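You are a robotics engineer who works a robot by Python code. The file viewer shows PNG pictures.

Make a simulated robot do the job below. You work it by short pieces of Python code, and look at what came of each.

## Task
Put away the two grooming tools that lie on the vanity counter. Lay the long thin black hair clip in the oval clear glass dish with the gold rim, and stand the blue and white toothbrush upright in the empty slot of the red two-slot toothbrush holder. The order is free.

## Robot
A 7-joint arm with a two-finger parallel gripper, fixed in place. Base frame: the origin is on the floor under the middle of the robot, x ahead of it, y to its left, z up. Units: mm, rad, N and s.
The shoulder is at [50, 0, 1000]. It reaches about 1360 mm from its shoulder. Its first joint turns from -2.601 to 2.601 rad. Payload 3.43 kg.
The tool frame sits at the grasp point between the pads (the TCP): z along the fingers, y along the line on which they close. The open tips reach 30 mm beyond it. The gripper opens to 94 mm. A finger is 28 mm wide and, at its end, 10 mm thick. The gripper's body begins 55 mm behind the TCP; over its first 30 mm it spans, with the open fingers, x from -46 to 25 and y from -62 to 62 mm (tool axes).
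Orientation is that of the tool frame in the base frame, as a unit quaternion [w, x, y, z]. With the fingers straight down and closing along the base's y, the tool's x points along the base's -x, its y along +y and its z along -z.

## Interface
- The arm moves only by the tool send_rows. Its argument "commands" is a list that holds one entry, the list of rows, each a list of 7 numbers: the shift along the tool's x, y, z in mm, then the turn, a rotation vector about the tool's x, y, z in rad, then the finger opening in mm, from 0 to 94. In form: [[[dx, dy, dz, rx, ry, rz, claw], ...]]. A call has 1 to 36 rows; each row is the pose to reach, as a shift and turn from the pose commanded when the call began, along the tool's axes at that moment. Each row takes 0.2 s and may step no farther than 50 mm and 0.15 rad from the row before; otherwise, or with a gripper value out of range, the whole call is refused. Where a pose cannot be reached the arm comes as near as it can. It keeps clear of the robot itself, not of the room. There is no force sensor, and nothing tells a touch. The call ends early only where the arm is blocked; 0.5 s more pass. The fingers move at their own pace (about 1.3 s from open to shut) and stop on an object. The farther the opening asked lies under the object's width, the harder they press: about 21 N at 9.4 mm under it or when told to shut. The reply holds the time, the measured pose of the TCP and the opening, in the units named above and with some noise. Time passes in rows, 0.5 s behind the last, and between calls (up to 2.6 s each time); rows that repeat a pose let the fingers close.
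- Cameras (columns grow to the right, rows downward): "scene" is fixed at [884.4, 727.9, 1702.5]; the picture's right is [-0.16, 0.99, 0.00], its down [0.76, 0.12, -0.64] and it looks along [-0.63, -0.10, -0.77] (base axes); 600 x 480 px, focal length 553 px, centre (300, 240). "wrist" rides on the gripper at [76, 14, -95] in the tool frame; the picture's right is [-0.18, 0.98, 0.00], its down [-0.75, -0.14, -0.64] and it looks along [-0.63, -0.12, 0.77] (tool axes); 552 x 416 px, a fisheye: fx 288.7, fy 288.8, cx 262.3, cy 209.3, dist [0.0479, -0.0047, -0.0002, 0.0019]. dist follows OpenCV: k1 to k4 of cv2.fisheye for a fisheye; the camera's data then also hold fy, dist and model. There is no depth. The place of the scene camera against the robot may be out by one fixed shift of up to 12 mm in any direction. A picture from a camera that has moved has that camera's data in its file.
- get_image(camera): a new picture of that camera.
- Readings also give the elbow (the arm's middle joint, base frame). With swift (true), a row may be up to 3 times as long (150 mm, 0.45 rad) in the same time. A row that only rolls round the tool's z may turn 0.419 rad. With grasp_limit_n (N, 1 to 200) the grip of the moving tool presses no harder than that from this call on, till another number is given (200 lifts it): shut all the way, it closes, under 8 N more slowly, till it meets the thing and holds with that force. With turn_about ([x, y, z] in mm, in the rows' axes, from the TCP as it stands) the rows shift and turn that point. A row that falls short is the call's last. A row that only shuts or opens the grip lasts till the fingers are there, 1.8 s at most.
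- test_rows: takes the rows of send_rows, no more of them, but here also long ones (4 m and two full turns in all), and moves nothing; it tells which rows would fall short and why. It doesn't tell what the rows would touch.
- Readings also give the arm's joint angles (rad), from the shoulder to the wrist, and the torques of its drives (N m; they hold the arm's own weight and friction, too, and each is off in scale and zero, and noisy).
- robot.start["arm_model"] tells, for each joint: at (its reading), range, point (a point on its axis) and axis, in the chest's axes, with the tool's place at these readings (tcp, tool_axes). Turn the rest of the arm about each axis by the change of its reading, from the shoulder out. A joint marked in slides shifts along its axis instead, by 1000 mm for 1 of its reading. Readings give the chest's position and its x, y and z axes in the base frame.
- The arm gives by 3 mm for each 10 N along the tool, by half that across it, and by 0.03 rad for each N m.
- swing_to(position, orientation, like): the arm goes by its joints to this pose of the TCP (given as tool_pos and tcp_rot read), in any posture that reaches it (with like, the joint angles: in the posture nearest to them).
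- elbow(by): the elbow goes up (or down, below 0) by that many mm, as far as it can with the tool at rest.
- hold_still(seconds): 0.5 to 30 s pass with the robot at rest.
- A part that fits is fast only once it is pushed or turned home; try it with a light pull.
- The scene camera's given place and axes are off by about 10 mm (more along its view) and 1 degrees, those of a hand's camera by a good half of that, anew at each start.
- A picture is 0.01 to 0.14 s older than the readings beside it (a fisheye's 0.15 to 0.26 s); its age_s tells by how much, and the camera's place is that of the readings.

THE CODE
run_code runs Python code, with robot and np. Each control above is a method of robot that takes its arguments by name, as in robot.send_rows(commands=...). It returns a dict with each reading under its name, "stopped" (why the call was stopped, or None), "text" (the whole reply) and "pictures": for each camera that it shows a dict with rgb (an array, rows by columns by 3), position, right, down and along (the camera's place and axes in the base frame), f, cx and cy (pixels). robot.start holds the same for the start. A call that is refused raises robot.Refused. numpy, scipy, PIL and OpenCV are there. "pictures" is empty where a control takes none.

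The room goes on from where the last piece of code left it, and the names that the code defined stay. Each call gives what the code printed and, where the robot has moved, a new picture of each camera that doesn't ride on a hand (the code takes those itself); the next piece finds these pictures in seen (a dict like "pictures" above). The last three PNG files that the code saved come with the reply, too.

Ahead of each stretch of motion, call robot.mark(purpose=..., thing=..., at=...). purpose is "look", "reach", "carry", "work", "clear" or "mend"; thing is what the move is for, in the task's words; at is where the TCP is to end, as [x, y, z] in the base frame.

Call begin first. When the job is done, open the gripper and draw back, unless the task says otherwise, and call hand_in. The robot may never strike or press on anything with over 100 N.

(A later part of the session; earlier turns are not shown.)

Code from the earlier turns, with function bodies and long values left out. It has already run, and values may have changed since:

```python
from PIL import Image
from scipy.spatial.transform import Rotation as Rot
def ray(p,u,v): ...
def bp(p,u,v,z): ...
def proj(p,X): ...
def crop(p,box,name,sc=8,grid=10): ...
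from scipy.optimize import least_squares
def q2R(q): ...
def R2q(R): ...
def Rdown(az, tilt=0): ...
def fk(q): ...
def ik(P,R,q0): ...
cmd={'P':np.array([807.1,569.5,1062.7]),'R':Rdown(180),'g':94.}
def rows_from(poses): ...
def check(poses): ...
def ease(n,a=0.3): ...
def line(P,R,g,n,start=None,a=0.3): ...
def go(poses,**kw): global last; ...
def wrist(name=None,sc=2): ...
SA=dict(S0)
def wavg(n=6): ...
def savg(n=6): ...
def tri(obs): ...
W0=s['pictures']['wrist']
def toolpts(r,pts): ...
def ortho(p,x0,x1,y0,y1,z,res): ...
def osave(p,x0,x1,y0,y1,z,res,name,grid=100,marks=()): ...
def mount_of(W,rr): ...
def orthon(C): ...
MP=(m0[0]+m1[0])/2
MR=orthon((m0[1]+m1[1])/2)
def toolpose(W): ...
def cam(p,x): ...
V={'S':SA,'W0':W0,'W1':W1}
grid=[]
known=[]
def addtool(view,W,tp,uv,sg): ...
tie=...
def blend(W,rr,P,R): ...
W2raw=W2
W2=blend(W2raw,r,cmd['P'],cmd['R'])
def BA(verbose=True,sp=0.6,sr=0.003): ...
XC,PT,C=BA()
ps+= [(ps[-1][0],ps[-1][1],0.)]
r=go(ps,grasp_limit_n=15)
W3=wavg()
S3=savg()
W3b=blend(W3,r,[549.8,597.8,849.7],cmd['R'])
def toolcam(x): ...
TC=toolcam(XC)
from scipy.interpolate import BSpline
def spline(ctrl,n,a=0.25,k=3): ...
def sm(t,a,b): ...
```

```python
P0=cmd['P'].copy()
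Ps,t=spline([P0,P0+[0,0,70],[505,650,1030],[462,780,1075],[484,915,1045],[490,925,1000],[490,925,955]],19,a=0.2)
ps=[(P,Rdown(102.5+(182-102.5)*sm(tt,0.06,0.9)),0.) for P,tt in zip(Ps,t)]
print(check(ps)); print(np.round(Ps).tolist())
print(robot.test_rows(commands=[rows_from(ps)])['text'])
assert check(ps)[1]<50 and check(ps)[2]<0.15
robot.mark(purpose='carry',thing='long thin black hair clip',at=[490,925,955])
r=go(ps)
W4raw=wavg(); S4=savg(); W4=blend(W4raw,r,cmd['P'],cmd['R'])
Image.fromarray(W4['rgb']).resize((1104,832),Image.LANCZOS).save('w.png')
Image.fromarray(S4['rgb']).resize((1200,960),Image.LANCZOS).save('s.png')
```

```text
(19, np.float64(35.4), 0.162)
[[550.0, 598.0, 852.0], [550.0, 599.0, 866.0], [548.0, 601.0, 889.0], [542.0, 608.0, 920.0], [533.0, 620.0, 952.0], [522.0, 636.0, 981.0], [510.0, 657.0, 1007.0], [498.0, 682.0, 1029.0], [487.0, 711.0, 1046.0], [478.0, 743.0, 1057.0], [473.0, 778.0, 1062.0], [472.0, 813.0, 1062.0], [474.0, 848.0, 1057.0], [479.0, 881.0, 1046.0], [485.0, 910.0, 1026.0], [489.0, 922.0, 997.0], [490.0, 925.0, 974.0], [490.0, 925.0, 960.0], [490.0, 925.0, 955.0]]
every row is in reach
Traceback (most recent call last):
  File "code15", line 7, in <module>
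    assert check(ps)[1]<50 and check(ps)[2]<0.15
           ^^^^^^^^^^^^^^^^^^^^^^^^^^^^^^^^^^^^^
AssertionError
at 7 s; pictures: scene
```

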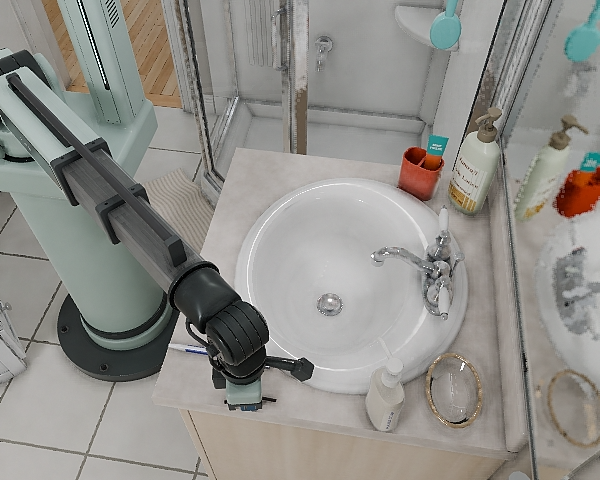

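```python
def trap(t,a,b,e=0.25):
    x=np.clip((t-a)/(b-a),0,1); v=1/(1-e)
    return float(np.where(x<e,v*x*x/(2*e),np.where(x>1-e,1-v*(1-x)**2/(2*e),v*(x-e/2))))
n=len(Ps)
ps=[(P,Rdown(102.5+(182-102.5)*trap((i+1)/n,0.12,0.9)),0.) for i,P in enumerate(Ps)]
print(check(ps))
assert check(ps)[1]<50 and check(ps)[2]<0.15
robot.mark(purpose='carry',thing='long thin black hair clip',at=[490,925,955])
r=go(ps)
W4raw=wavg(); S4=savg(); W4=blend(W4raw,r,cmd['P'],cmd['R'])
Image.fromarray(W4['rgb']).resize((1104,832),Image.LANCZOS).save('w.png')
Image.fromarray(S4['rgb']).resize((1200,960),Image.LANCZOS).save('s.png')
```

```text
(19, np.float64(35.4), 0.125)
clock: 11.7
tool_pos: [490.2, 926.2, 954.2]
tcp_rot: [0.0, -0.016, 1.0, 0.001]
gripper_width: 10.3
joint angles: [-1.127, 1.721, 0.246, 0.29, 0.002, -1.719, 1.094]
joint torques: [-0.57, 35.97, 6.38, 4.76, 0.46, 0.26, 0.52]
elbow: [445.7, 836.4, 1137.7]
joints allow a turn about the tool's z of: [1.92, -4.014]
chest position: [-0.4, 0.1, 1000.1]
chest axes: [[1.0, 0.0, 0.0], [0.0, 1.0, 0.0], [0.0, 0.0, 1.0]]
err pos [ 0.2  1.2 -0.8] rot [ 0.002   0.     -0.0029] stopped None
at 12 s; pictures: scene, w.png, s.png
```

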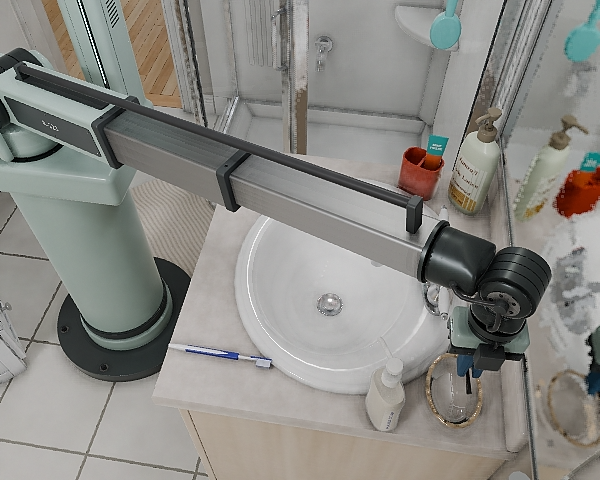

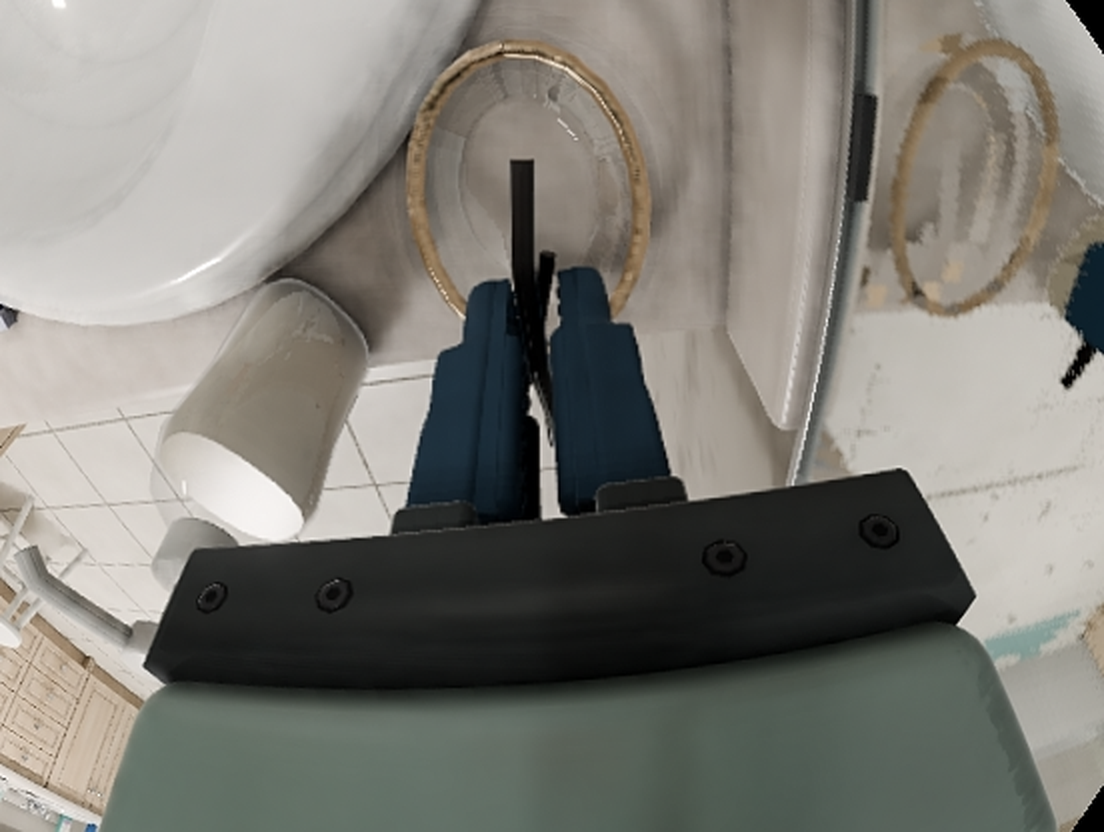

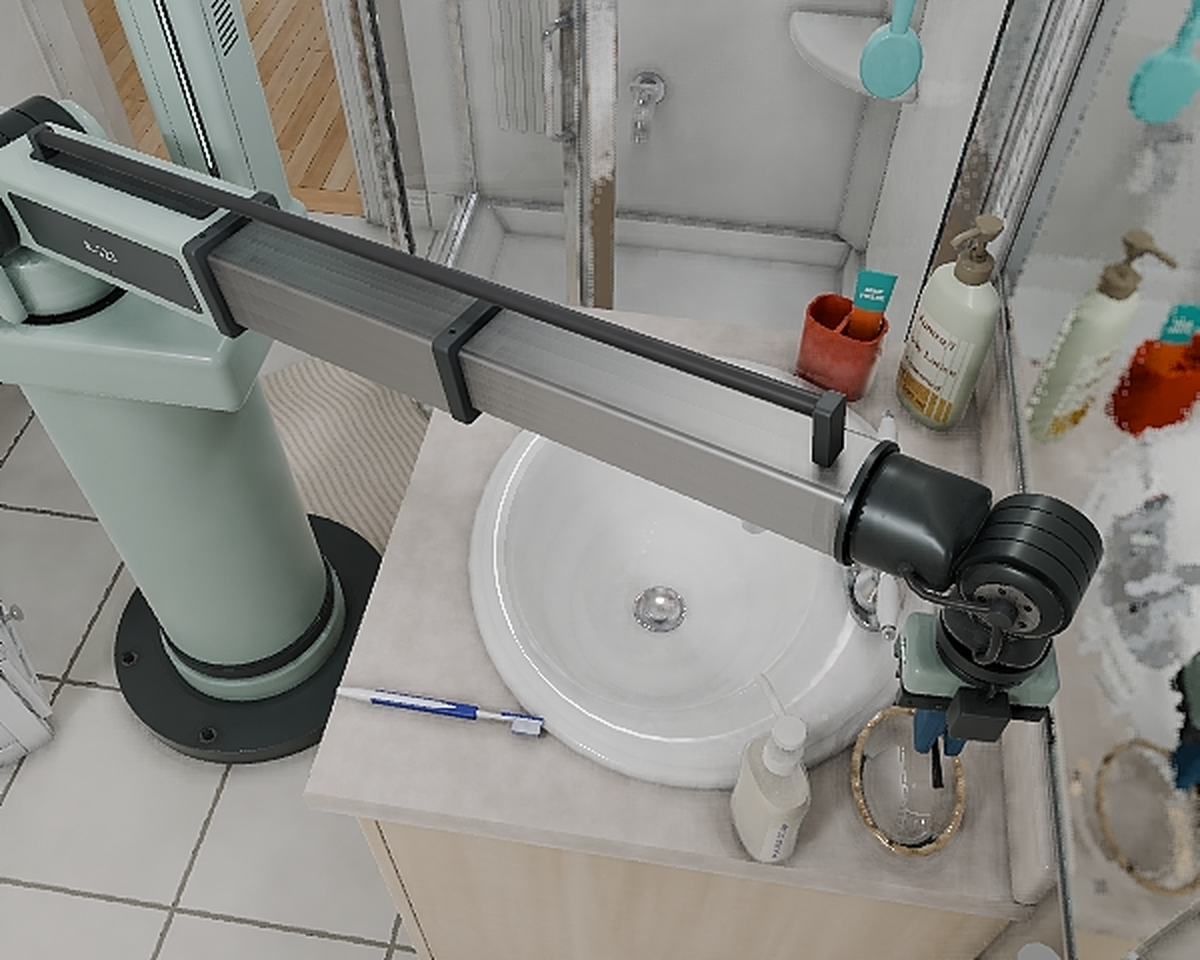

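```python
C4=cam(W4,XC); CS=C['S']
def gold(p,box):
    im=p['rgb'].astype(float); m=((im[...,0]-im[...,2])>32)&(im[...,0]>90)&((im[...,0]-im[...,1])<45)
    v,u=np.nonzero(m); k=(u>box[0])&(u<box[2])&(v>box[1])&(v<box[3]); return u[k],v[k]
g4=gold(W4,(195,10,335,170)); gS=gold(SA,(420,345,490,432))
R4=np.array([ray(C4,u,v) for u,v in zip(*g4)]); RS=np.array([ray(CS,u,v) for u,v in zip(*gS)])
def ell(x):
    out=[]
    for Rr,o,w in((R4,C4['position'],1),(RS,CS['position'],1.5)):
        P=o+Rr*((x[2]-o[2])/Rr[:,2])[:,None]; d=P[:,:2]-x[:2]; c,sn=np.cos(x[5]),np.sin(x[5])
        a=(d[:,0]*c+d[:,1]*sn); b=(-d[:,0]*sn+d[:,1]*c); rr=np.hypot(a/x[3],b/x[4]); out.append(w*(rr-1)*np.hypot(a,b)/rr)
    return np.concatenate(out)
o=least_squares(ell,[488,925,845,60,41,0],loss='soft_l1',f_scale=2); print(np.round(o.x,2),np.std(o.fun),len(R4),len(RS)); DISH=o.x
osave(C4,410,570,860,990,DISH[2],0.16,'a.png',10)
osave(C4,410,570,860,990,825,0.16,'b.png',10)
osave(CS,410,570,860,990,825,0.16,'c.png',10)
```

```text
[ 4.8866e+02  9.2346e+02  8.4842e+02  6.0630e+01  4.1000e+01 -1.0000e-02] 2.245750132784659 2882 667
at 12 s; pictures: a.png, b.png, c.png
```

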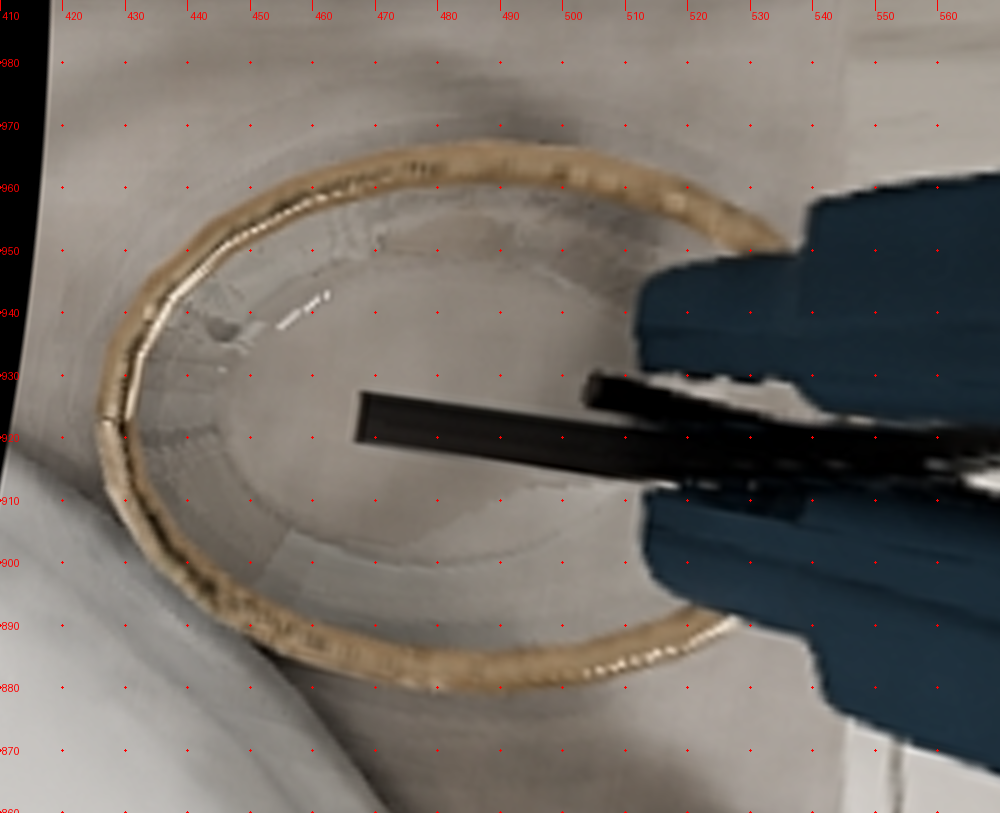

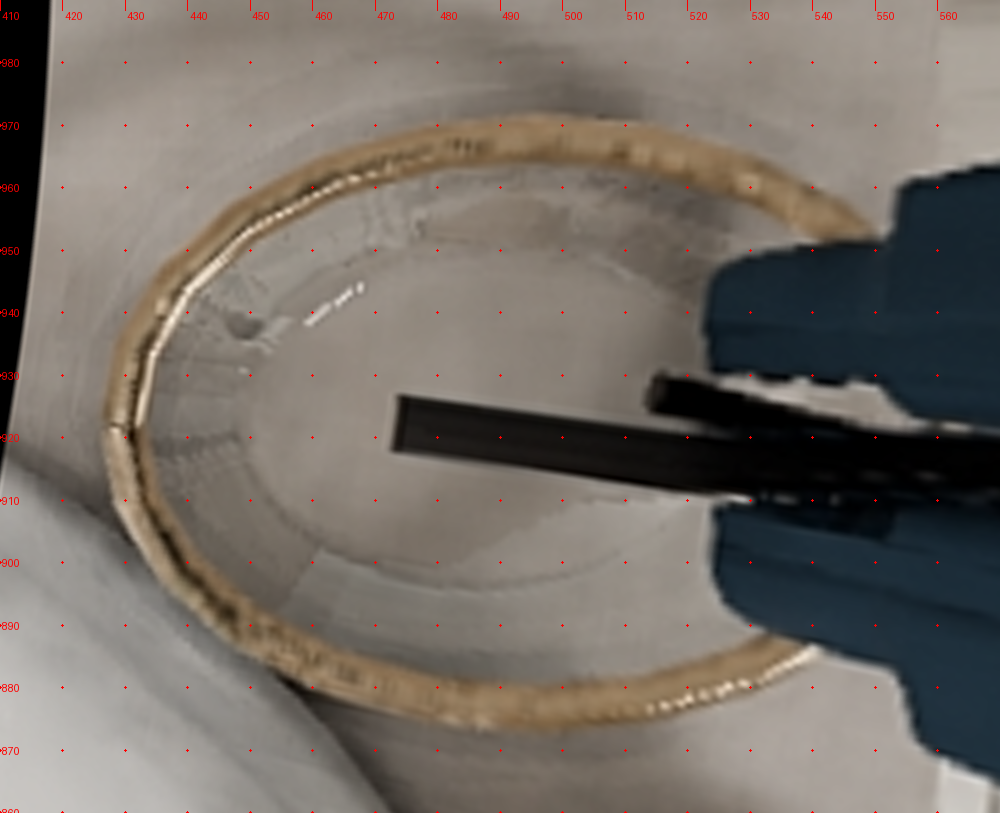

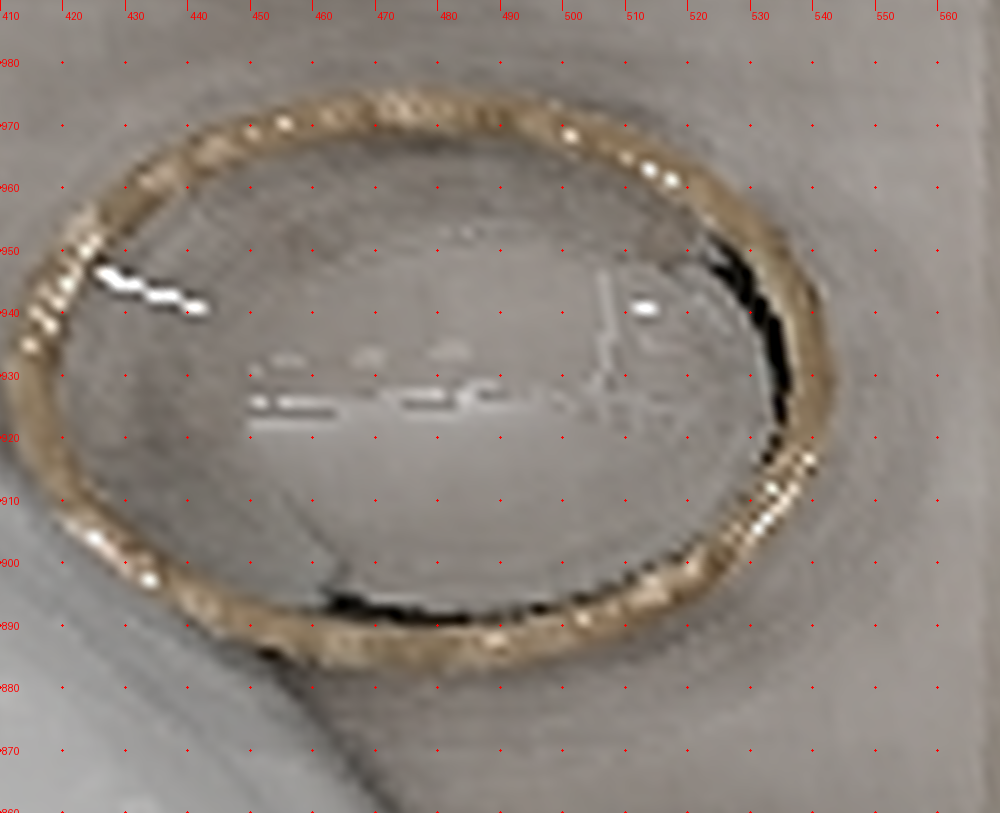

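```python
robot.mark(purpose='carry',thing='long thin black hair clip',at=[489.8,923,857.5])
ps=line([489.8,923,857.5],Rdown(182),0,7,a=0.4); print(check(ps))
r=go(ps)
W5raw=wavg(); S5=savg(); W5=blend(W5raw,r,cmd['P'],cmd['R'])
Image.fromarray(W5['rgb']).resize((1104,832),Image.LANCZOS).save('w.png')
crop(S5,(350,280,600,460),'a.png',sc=5)
```

```text
(7, np.float64(23.2), 0)
clock: 13.4
tool_pos: [490.3, 922.1, 864.7]
tcp_rot: [0.0, -0.015, 1.0, 0.003]
gripper_width: 10.2
joint angles: [-1.126, 1.634, 0.241, 0.283, 0.002, -1.63, 1.096]
joint torques: [-0.27, 18.63, 2.15, 1.77, 0.49, 0.45, 0.39]
elbow: [445.3, 831.2, 1056.6]
joints allow a turn about the tool's z of: [1.92, -4.014]
chest position: [-0.6, -0.4, 1000.1]
chest axes: [[1.0, 0.0, 0.0003], [0.0, 1.0, 0.0005], [-0.0003, -0.0005, 1.0]]
err pos [ 0.5 -0.9  7.2] rot [ 0.006   0.0001 -0.0049] stopped None
at 13 s; pictures: scene, w.png, a.png
```

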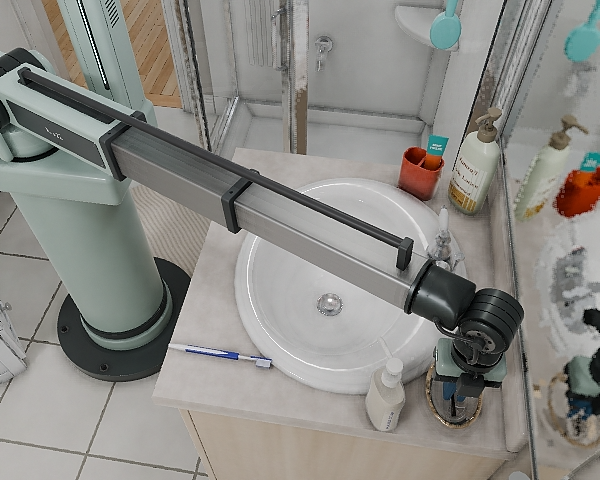

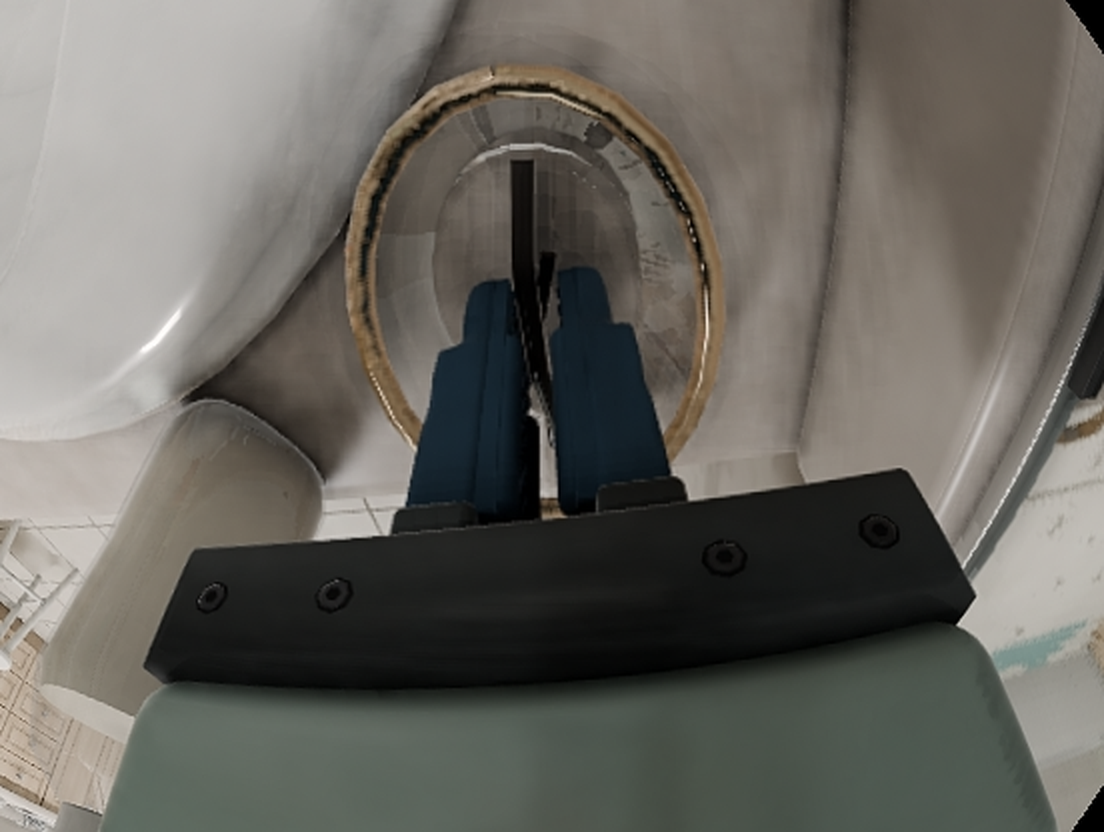

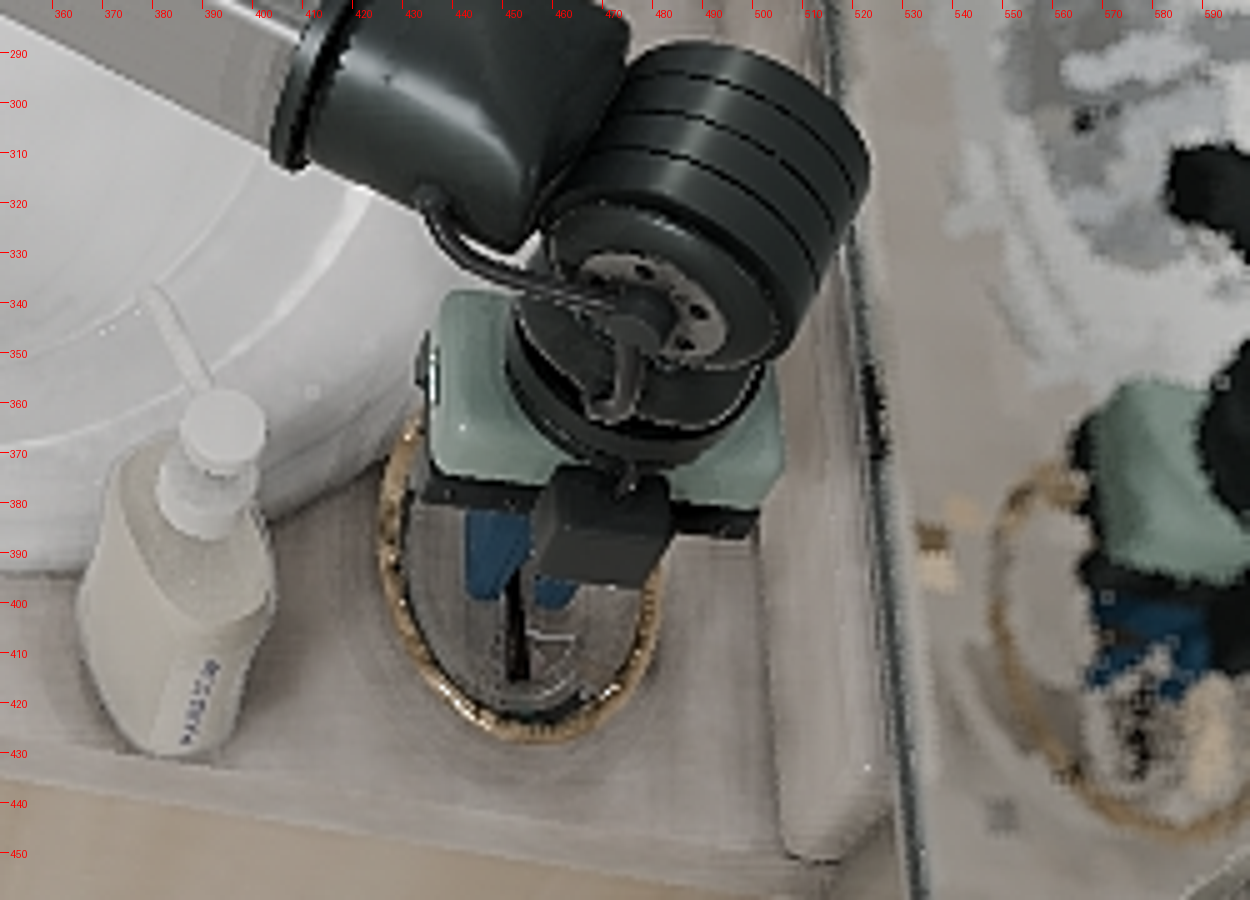

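```python
robot.mark(purpose='clear',thing='long thin black hair clip',at=[489.8,923,960])
Pr=np.array([489.8,923,865.8]); R_=cmd['R']
ps=[(Pr,R_,0.),(Pr,R_,26.)]+line([489.8,923,960],R_,26,5,start=(Pr,R_,26.),a=0.4)
print(check(ps))
r=go(ps)
W6raw=wavg(); S6=savg(); W6=blend(W6raw,r,cmd['P'],cmd['R'])
Image.fromarray(W6['rgb']).resize((1104,832),Image.LANCZOS).save('w.png')
osave(CS,-70,90,780,940,820,0.2,'a.png',10)
osave(CS,-70,90,780,940,910,0.2,'b.png',10)
```

```text
(7, np.float64(31.4), 0)
clock: 15.6
tool_pos: [488.5, 922.3, 959.8]
tcp_rot: [0.001, -0.016, 1.0, -0.001]
gripper_width: 26.4
joint angles: [-1.127, 1.726, 0.248, 0.286, -0.002, -1.726, 1.094]
joint torques: [-1.69, 34.38, 5.27, 5.4, 0.36, 0.14, 0.48]
elbow: [443.9, 833.8, 1145.3]
joints allow a turn about the tool's z of: [1.92, -4.014]
chest position: [-0.4, 0.1, 1000.1]
chest axes: [[1.0, 0.0, 0.0], [0.0, 1.0, 0.0], [0.0, 0.0, 1.0]]
err pos [-1.3 -0.7 -0.2] rot [-0.002  -0.002  -0.0029] stopped None
at 16 s; pictures: scene, w.png, a.png, b.png
```

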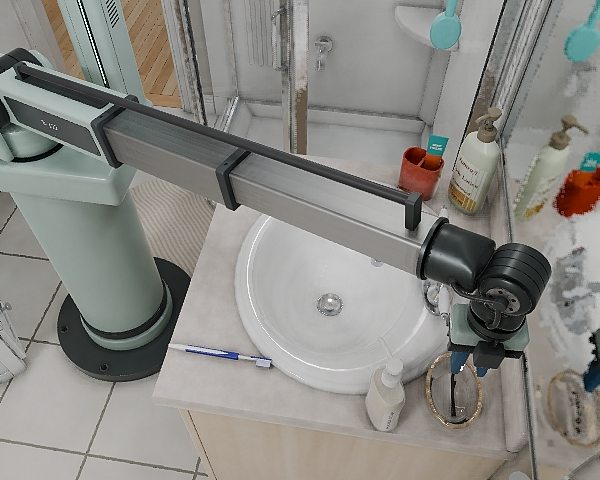

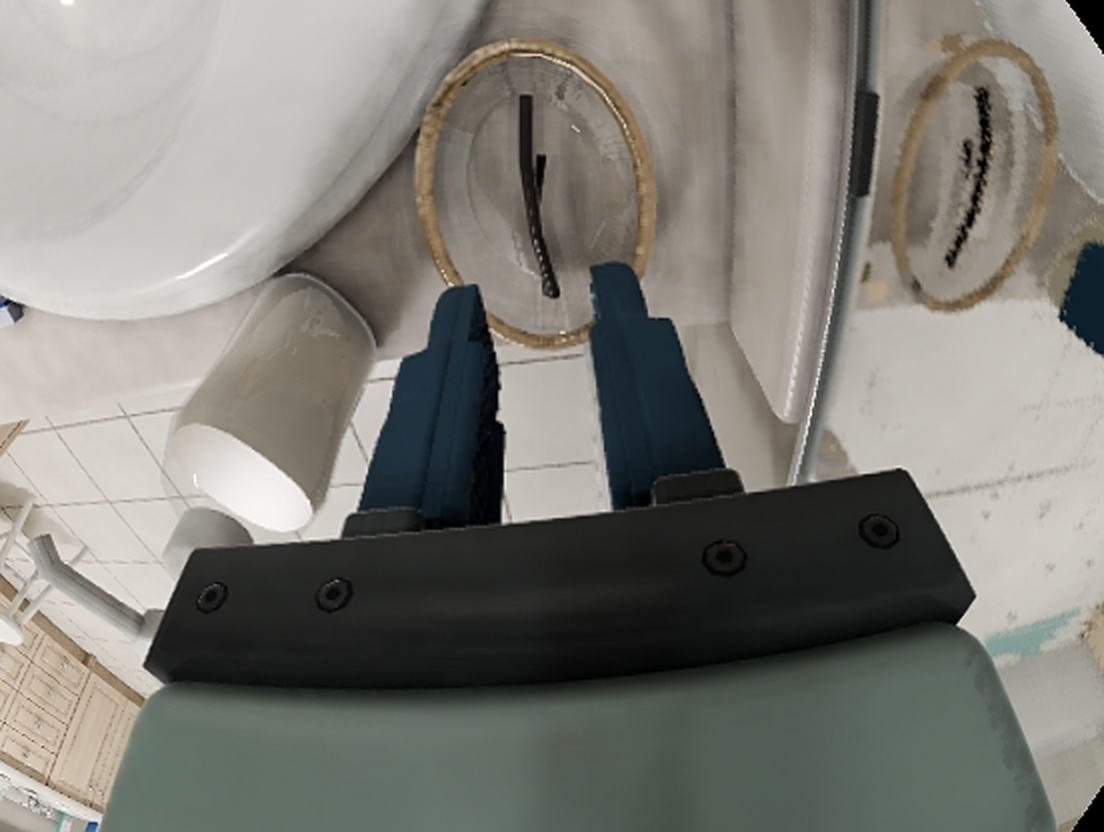

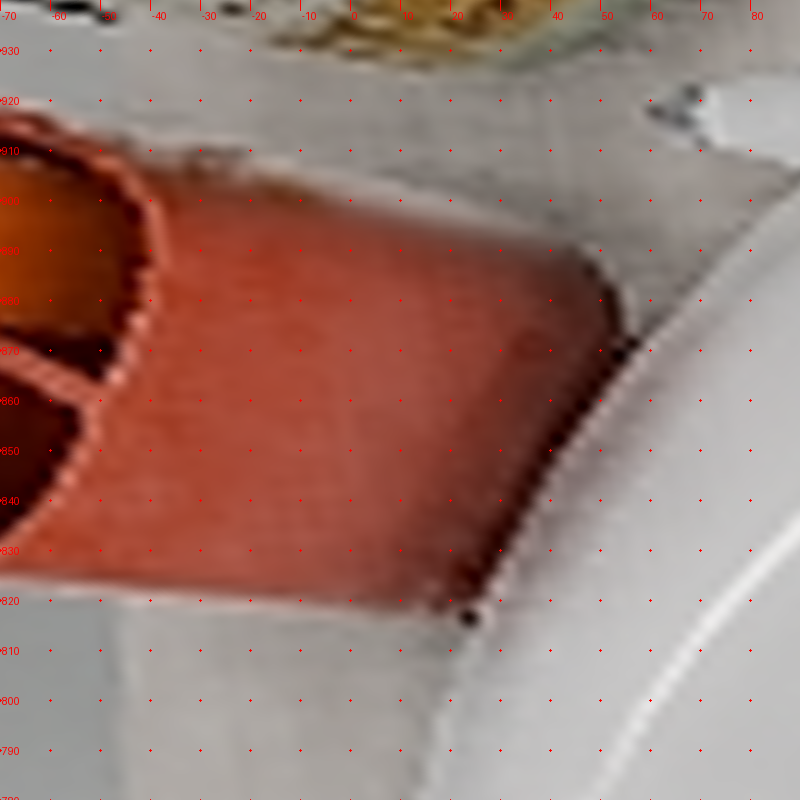

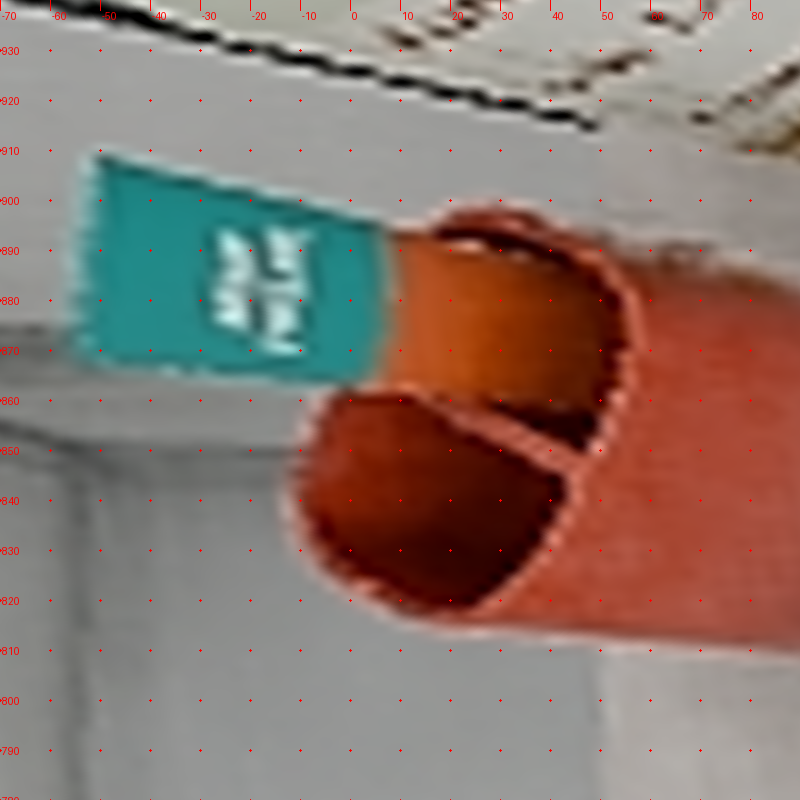

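```python
osave(CS,-1400,300,-200,1400,0,1.5,'a.png',100)
crop(SA,(150,0,340,240),'b.png',sc=5,grid=20)
crop(SA,(400,0,600,240),'c.png',sc=5,grid=20)
```

```text
at 16 s; pictures: a.png, b.png, c.png
```

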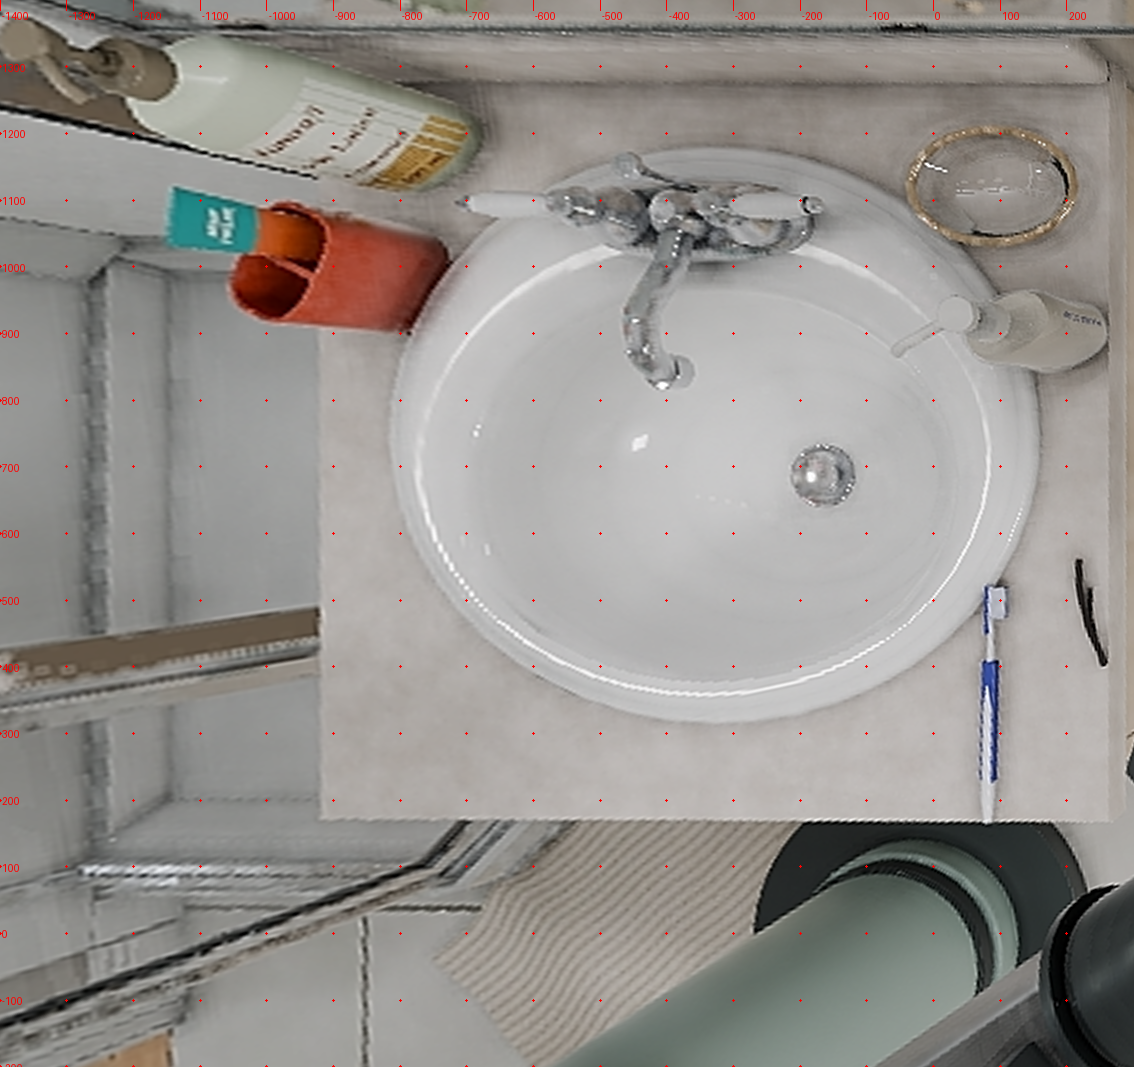

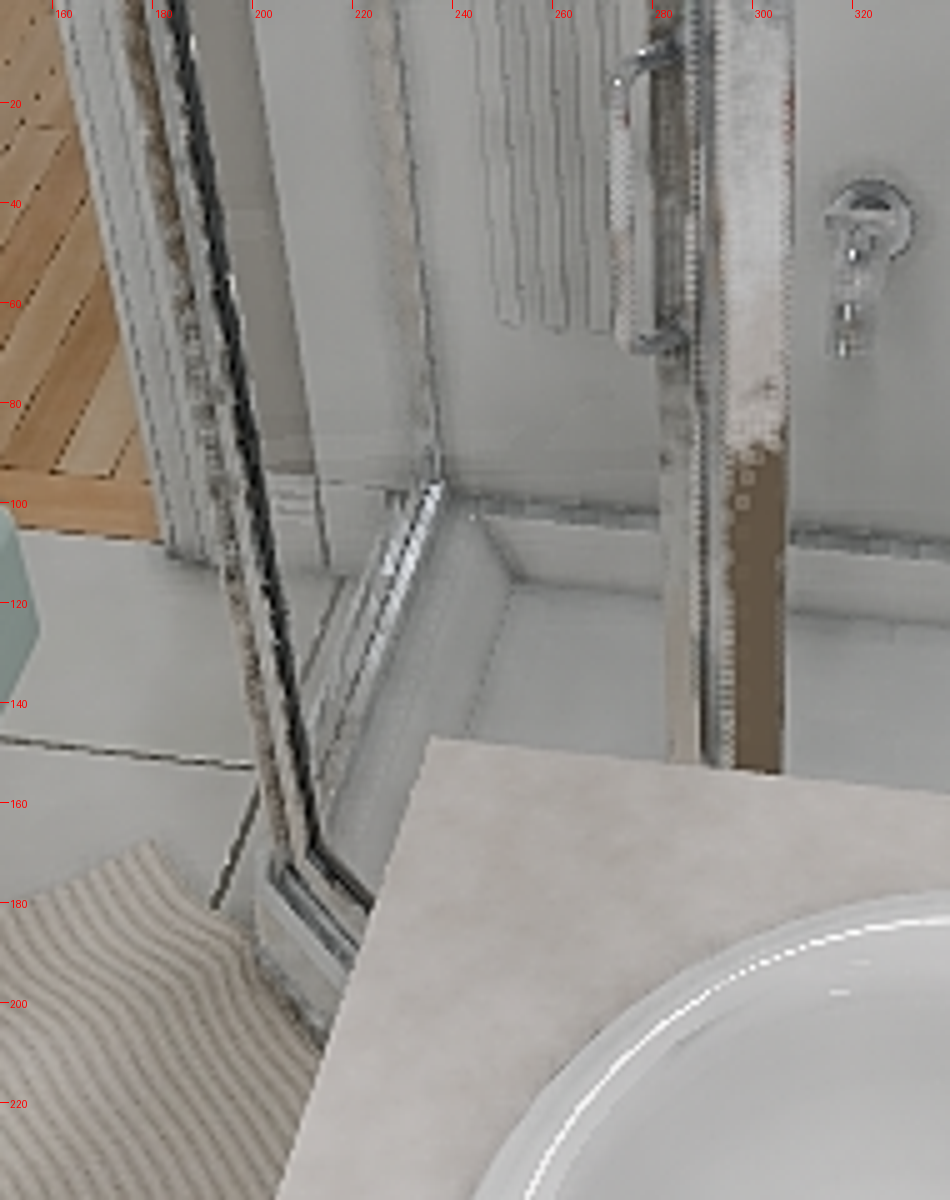

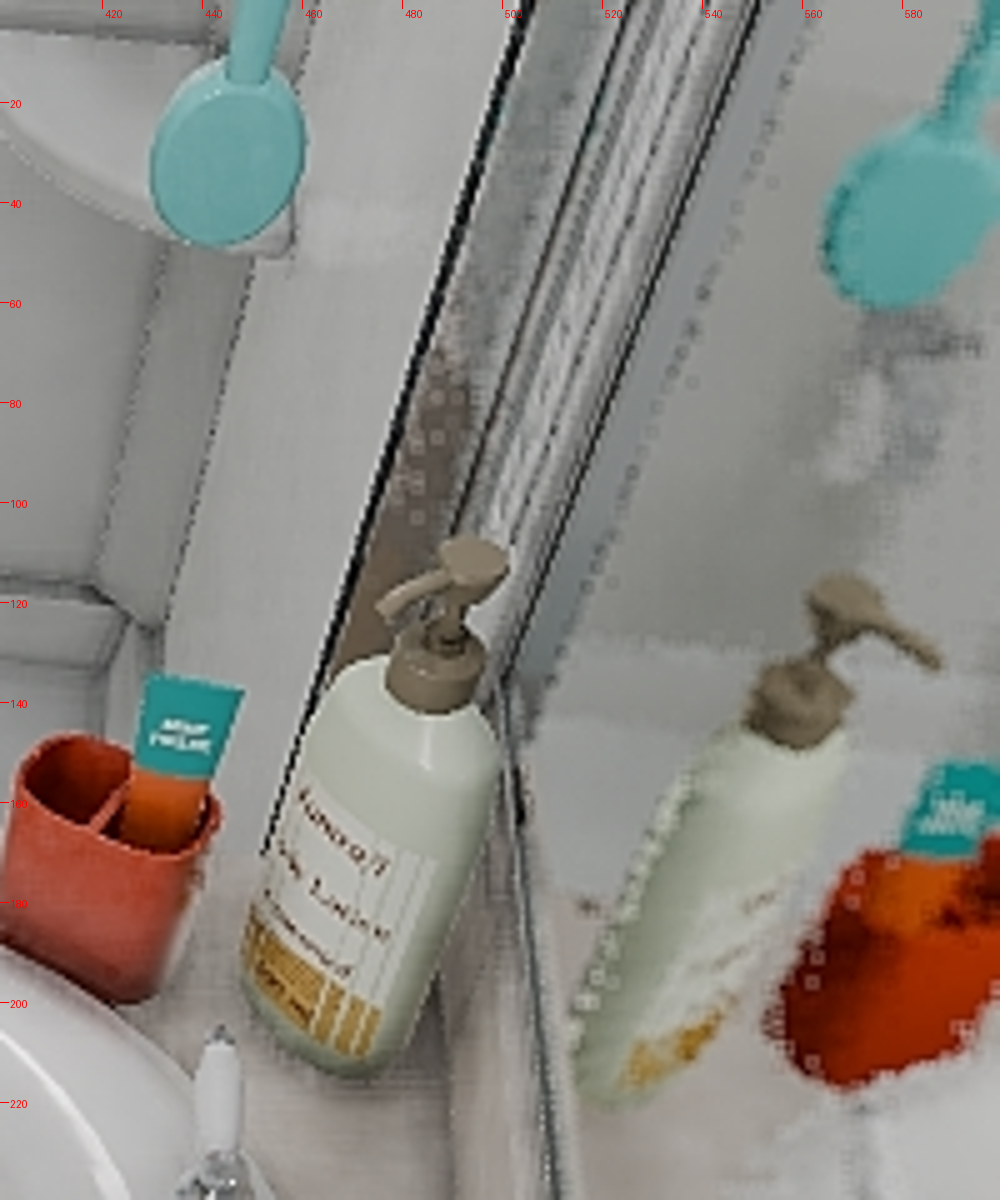

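```python
V['W3']=W3b
tie['tbblue']['W3']=(146.7,215); tie['tbV']['W3']=(151,240)
crop(W3,(100,110,190,280),'a.png',sc=7)
for n,uv in(('tail',(167.8,344.7)),('blue0',(185.5,347)),('blue1',(238,355.8)),('tip',(271,360))): print(n,np.round(bp(CS,*uv,826),1))
print(np.abs(S6['rgb'][335:375,160:280].astype(int)-SA['rgb'][335:375,160:280]).max())
q=np.array([-0.92,1.69,0.07,0.12,0,-1.69,2.49])
for P,az,tl in [([475.3,552,851],89.5,0),([440,560,960],92,15),([350,620,1040],97,45),([200,720,1080],102,75),([60,770,1070],102,90),([14,837,1060],102,90),([14,837,915],102,90)]:
    R=Rdown(az,tl); P=np.array(P,float)
    q,c=ik(P,R,q); print(P,az,tl,np.round(q,2),round(c,6))
```

```text
tail [474.5 439.2 826. ]
blue0 [473.9 470.7 826. ]
blue1 [475.9 564.1 826. ]
tip [474.7 621.4 826. ]
32
[475.3 552.  851. ] 89.5 0 [-0.91  1.64  0.07  0.12  0.   -1.64  2.49] 0.0
[440. 560. 960.] 92 15 [-0.91  1.81  0.05  0.1   0.17 -1.6   2.47] 0.0
[ 350.  620. 1040.] 97 45 [-0.99  1.88  0.03  0.08  0.5  -1.27  2.44] 0.0
[ 200.  720. 1080.] 102 75 [-1.23  1.8   0.01  0.06  0.86 -0.74  2.27] 0.0
[  60.  770. 1070.] 102 90 [-1.48  1.69  0.02  0.07  1.2  -0.32  1.96] 0.0
[  14.  837. 1060.] 102 90 [-1.56  1.66  0.05  0.1   1.17 -0.24  1.98] 0.0
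[ 14. 837. 915.] 102 90 [-1.56  1.44  0.05  0.1   2.11 -0.25  1.02] 0.0
at 16 s; pictures: a.png
```

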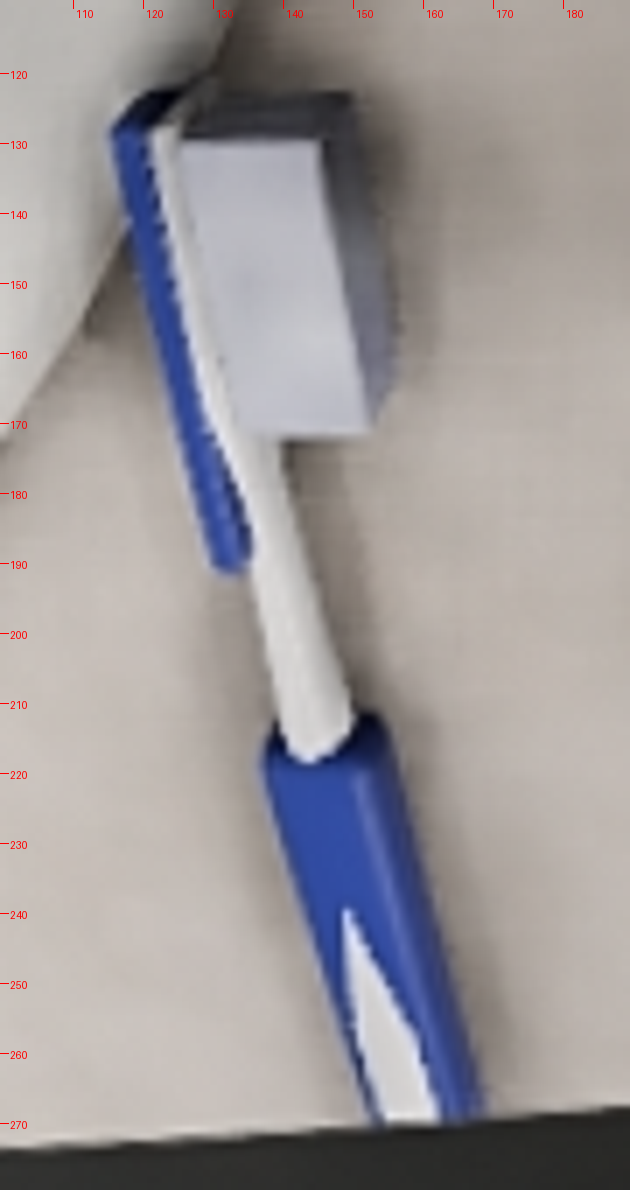

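```python
tie['tbblue']['W3']=(145.7,214); tie['tbV']['W3']=(149,239.5); tie['brisA']['W3']=(145,129.7); tie['brisB']['W3']=(152,171.5); tie['tbback']['W3']=(132.5,191)
XC,PT,C=BA()
P0=cmd['P'].copy(); G=np.array([475.5,551.5,850.8])
Ps,t=spline([P0,P0+[0,0,50],[484,912,1050],[456,780,1075],[470,600,1020],[475.5,551.5,935],G],21,a=0.22)
n=len(Ps)
ps=[(P,Rdown(182+(89.5-182)*trap((i+1)/n,0.1,0.8)),26+(36-26)*trap((i+1)/n,0.2,0.5)) for i,P in enumerate(Ps)]
print(check(ps)); print(np.round(Ps).tolist())
print(robot.test_rows(commands=[rows_from(ps)])['text'])
```

```text
cost 42.5 n 211
scene [ 3.6 -0.4 -8.9] [-0.0195  0.0091 -0.0027] wrist [-2.4 -5.4 -2.5] [0.7 0.5 1.1] [ 0.0007  0.0052 -0.0069] grid [ 8.02983e+02  3.36380e+01  3.32513e+02 -1.00000e-03]
clipA [562.6 559.3 821.9] [1.  1.3 2.3] {'S': [0.1, -0.4], 'W1': [0.8, 0.5], 'W2': [-0.2, -0.3]}
clipB [543.3 641.2 823.9] [0.9 0.8 3.3] {'S': [-0.2, -0.1], 'W1': [0.0, 0.1], 'W2': [0.0, -0.1]}
clipC [551.5 619.1 821.6] [0.9 1.  2.9] {'S': [-0.2, 0.1], 'W1': [-0.1, -0.5], 'W2': [0.0, 0.2]}
tbblue [476.9 563.8 824.5] [1.3 1.3 2.1] {'S': [-0.2, 0.6], 'W1': [0.3, 0.1], 'W2': [-0.1, 0.1], 'W3': [-0.3, -0.1]}
tbtip [477.  622.  826.9] [1.6 1.1 3.3] {'S': [0.2, 0.7], 'W1': [-0.1, -0.0], 'W2': [-0.1, 0.1]}
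tbV [476.5 546.2 828.5] [1.2 1.4 2. ] {'S': [0.2, 0.6], 'W1': [0.2, 0.3], 'W2': [-0.9, -0.0], 'W3': [0.2, -0.0]}
corner [565.6 438.8 816. ] [1.3 2.2 3.1] {'S': [0.2, 0.4], 'W1': [-0.2, 0.2]}
brisA [490.3 620.  830.7] [1.4 1.1 3. ] {'W1': [-0.1, -0.0], 'W2': [0.4, 0.1], 'W3': [-0.2, -0.1]}
brisB [489.6 597.1 830.2] [1.3 1.3 2.6] {'W1': [-0.0, -0.1], 'W2': [0.2, 0.2], 'W3': [-0.1, -0.1]}
tbback [476.  584.6 830.1] [1.3 1.2 2.2] {'W1': [0.3, -0.1], 'W2': [-0.2, -0.1], 'S': [-0.4, -0.2], 'W3': [0.0, 0.0]}
[[0.2, -0.4], [2.1, 1.7], [-0.1, -0.2], [-0.2, 1.0], [1.4, -0.2], [1.9, 1.6], [-1.0, 0.2], [0.4, -1.2], [0.2, -1.0], [1.5, -0.5], [-1.1, -0.1], [-0.2, -1.0], [0.0, -1.1]]
{'W0': [-0.0823, -0.0108, 0.15, -0.0011, -0.0039, -0.0008], 'W1': [1.3869, -0.2643, 0.0572, 0.0009, -0.0005, 0.0037], 'W2': [-0.9857, -0.1516, 0.0171, 0.0027, 0.0002, -0.0003], 'W3': [-0.8544, 0.561, -0.0308, 0.0003, 0.0002, -0.0003]}
(21, np.float64(34.4), 0.146)
[[490.0, 923.0, 964.0], [490.0, 923.0, 975.0], [489.0, 922.0, 993.0], [487.0, 916.0, 1019.0], [481.0, 895.0, 1043.0], [474.0, 864.0, 1056.0], [469.0, 831.0, 1062.0], [465.0, 796.0, 1063.0], [463.0, 762.0, 1061.0], [462.0, 728.0, 1055.0], [464.0, 695.0, 1046.0], [465.0, 663.0, 1033.0], [468.0, 633.0, 1018.0], [470.0, 605.0, 997.0], [472.0, 582.0, 972.0], [474.0, 566.0, 942.0], [475.0, 557.0, 910.0], [475.0, 553.0, 884.0], [475.0, 552.0, 866.0], [475.0, 552.0, 855.0], [476.0, 552.0, 851.0]]
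every row is in reach
at 16 s; pictures: scene
```

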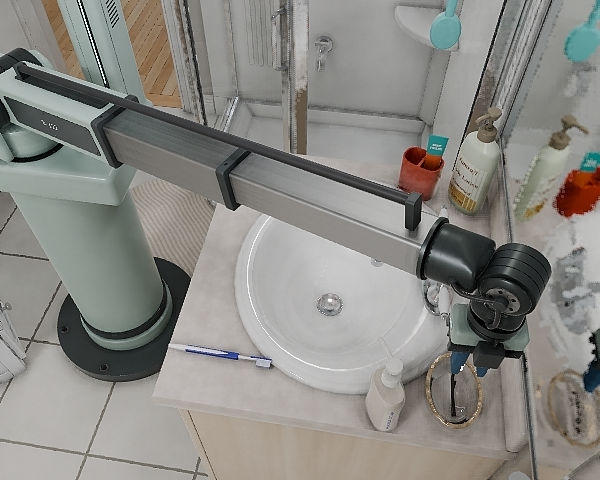

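```python
G=np.array([476.3,551.5,850.8])
Ps,t=spline([P0,P0+[0,0,50],[484,912,1050],[456,780,1075],[470,600,1020],[476.3,551.5,935],G],21,a=0.22)
ps=[(P,Rdown(182+(89.5-182)*trap((i+1)/n,0.1,0.8)),26+(36-26)*trap((i+1)/n,0.2,0.5)) for i,P in enumerate(Ps)]
ps.append((G,ps[-1][1],0.))
robot.mark(purpose='reach',thing='blue and white toothbrush',at=G.tolist())
r=go(ps,grasp_limit_n=20)
W7raw=wavg(); S7=savg(); W7=blend(W7raw,r,cmd['P'],cmd['R'])
Image.fromarray(W7['rgb']).resize((1104,832),Image.LANCZOS).save('w.png')
crop(W7,(210,20,340,270),'a.png',sc=5)
crop(S7,(140,300,300,400),'b.png',sc=8)
```

```text
clock: 20.9
tool_pos: [475.0, 551.1, 852.2]
tcp_rot: [0.0, 0.711, 0.703, -0.001]
gripper_width: 9.2
joint angles: [-0.911, 1.644, 0.082, 0.117, 0.002, -1.644, 2.492]
joint torques: [-1.23, 23.28, 3.81, 1.33, 0.39, 0.36, 0.27]
elbow: [416.9, 470.6, 1045.3]
joints allow a turn about the tool's z of: [0.524, -5.411]
chest position: [-0.5, 0.0, 1000.1]
chest axes: [[1.0, 0.0, 0.0001], [0.0, 1.0, 0.0001], [-0.0001, -0.0001, 1.0]]
err pos [-1.3 -0.4  1.4] rot [-0.0014  0.0014 -0.0026] stopped None
at 21 s; pictures: scene, w.png, a.png, b.png
```

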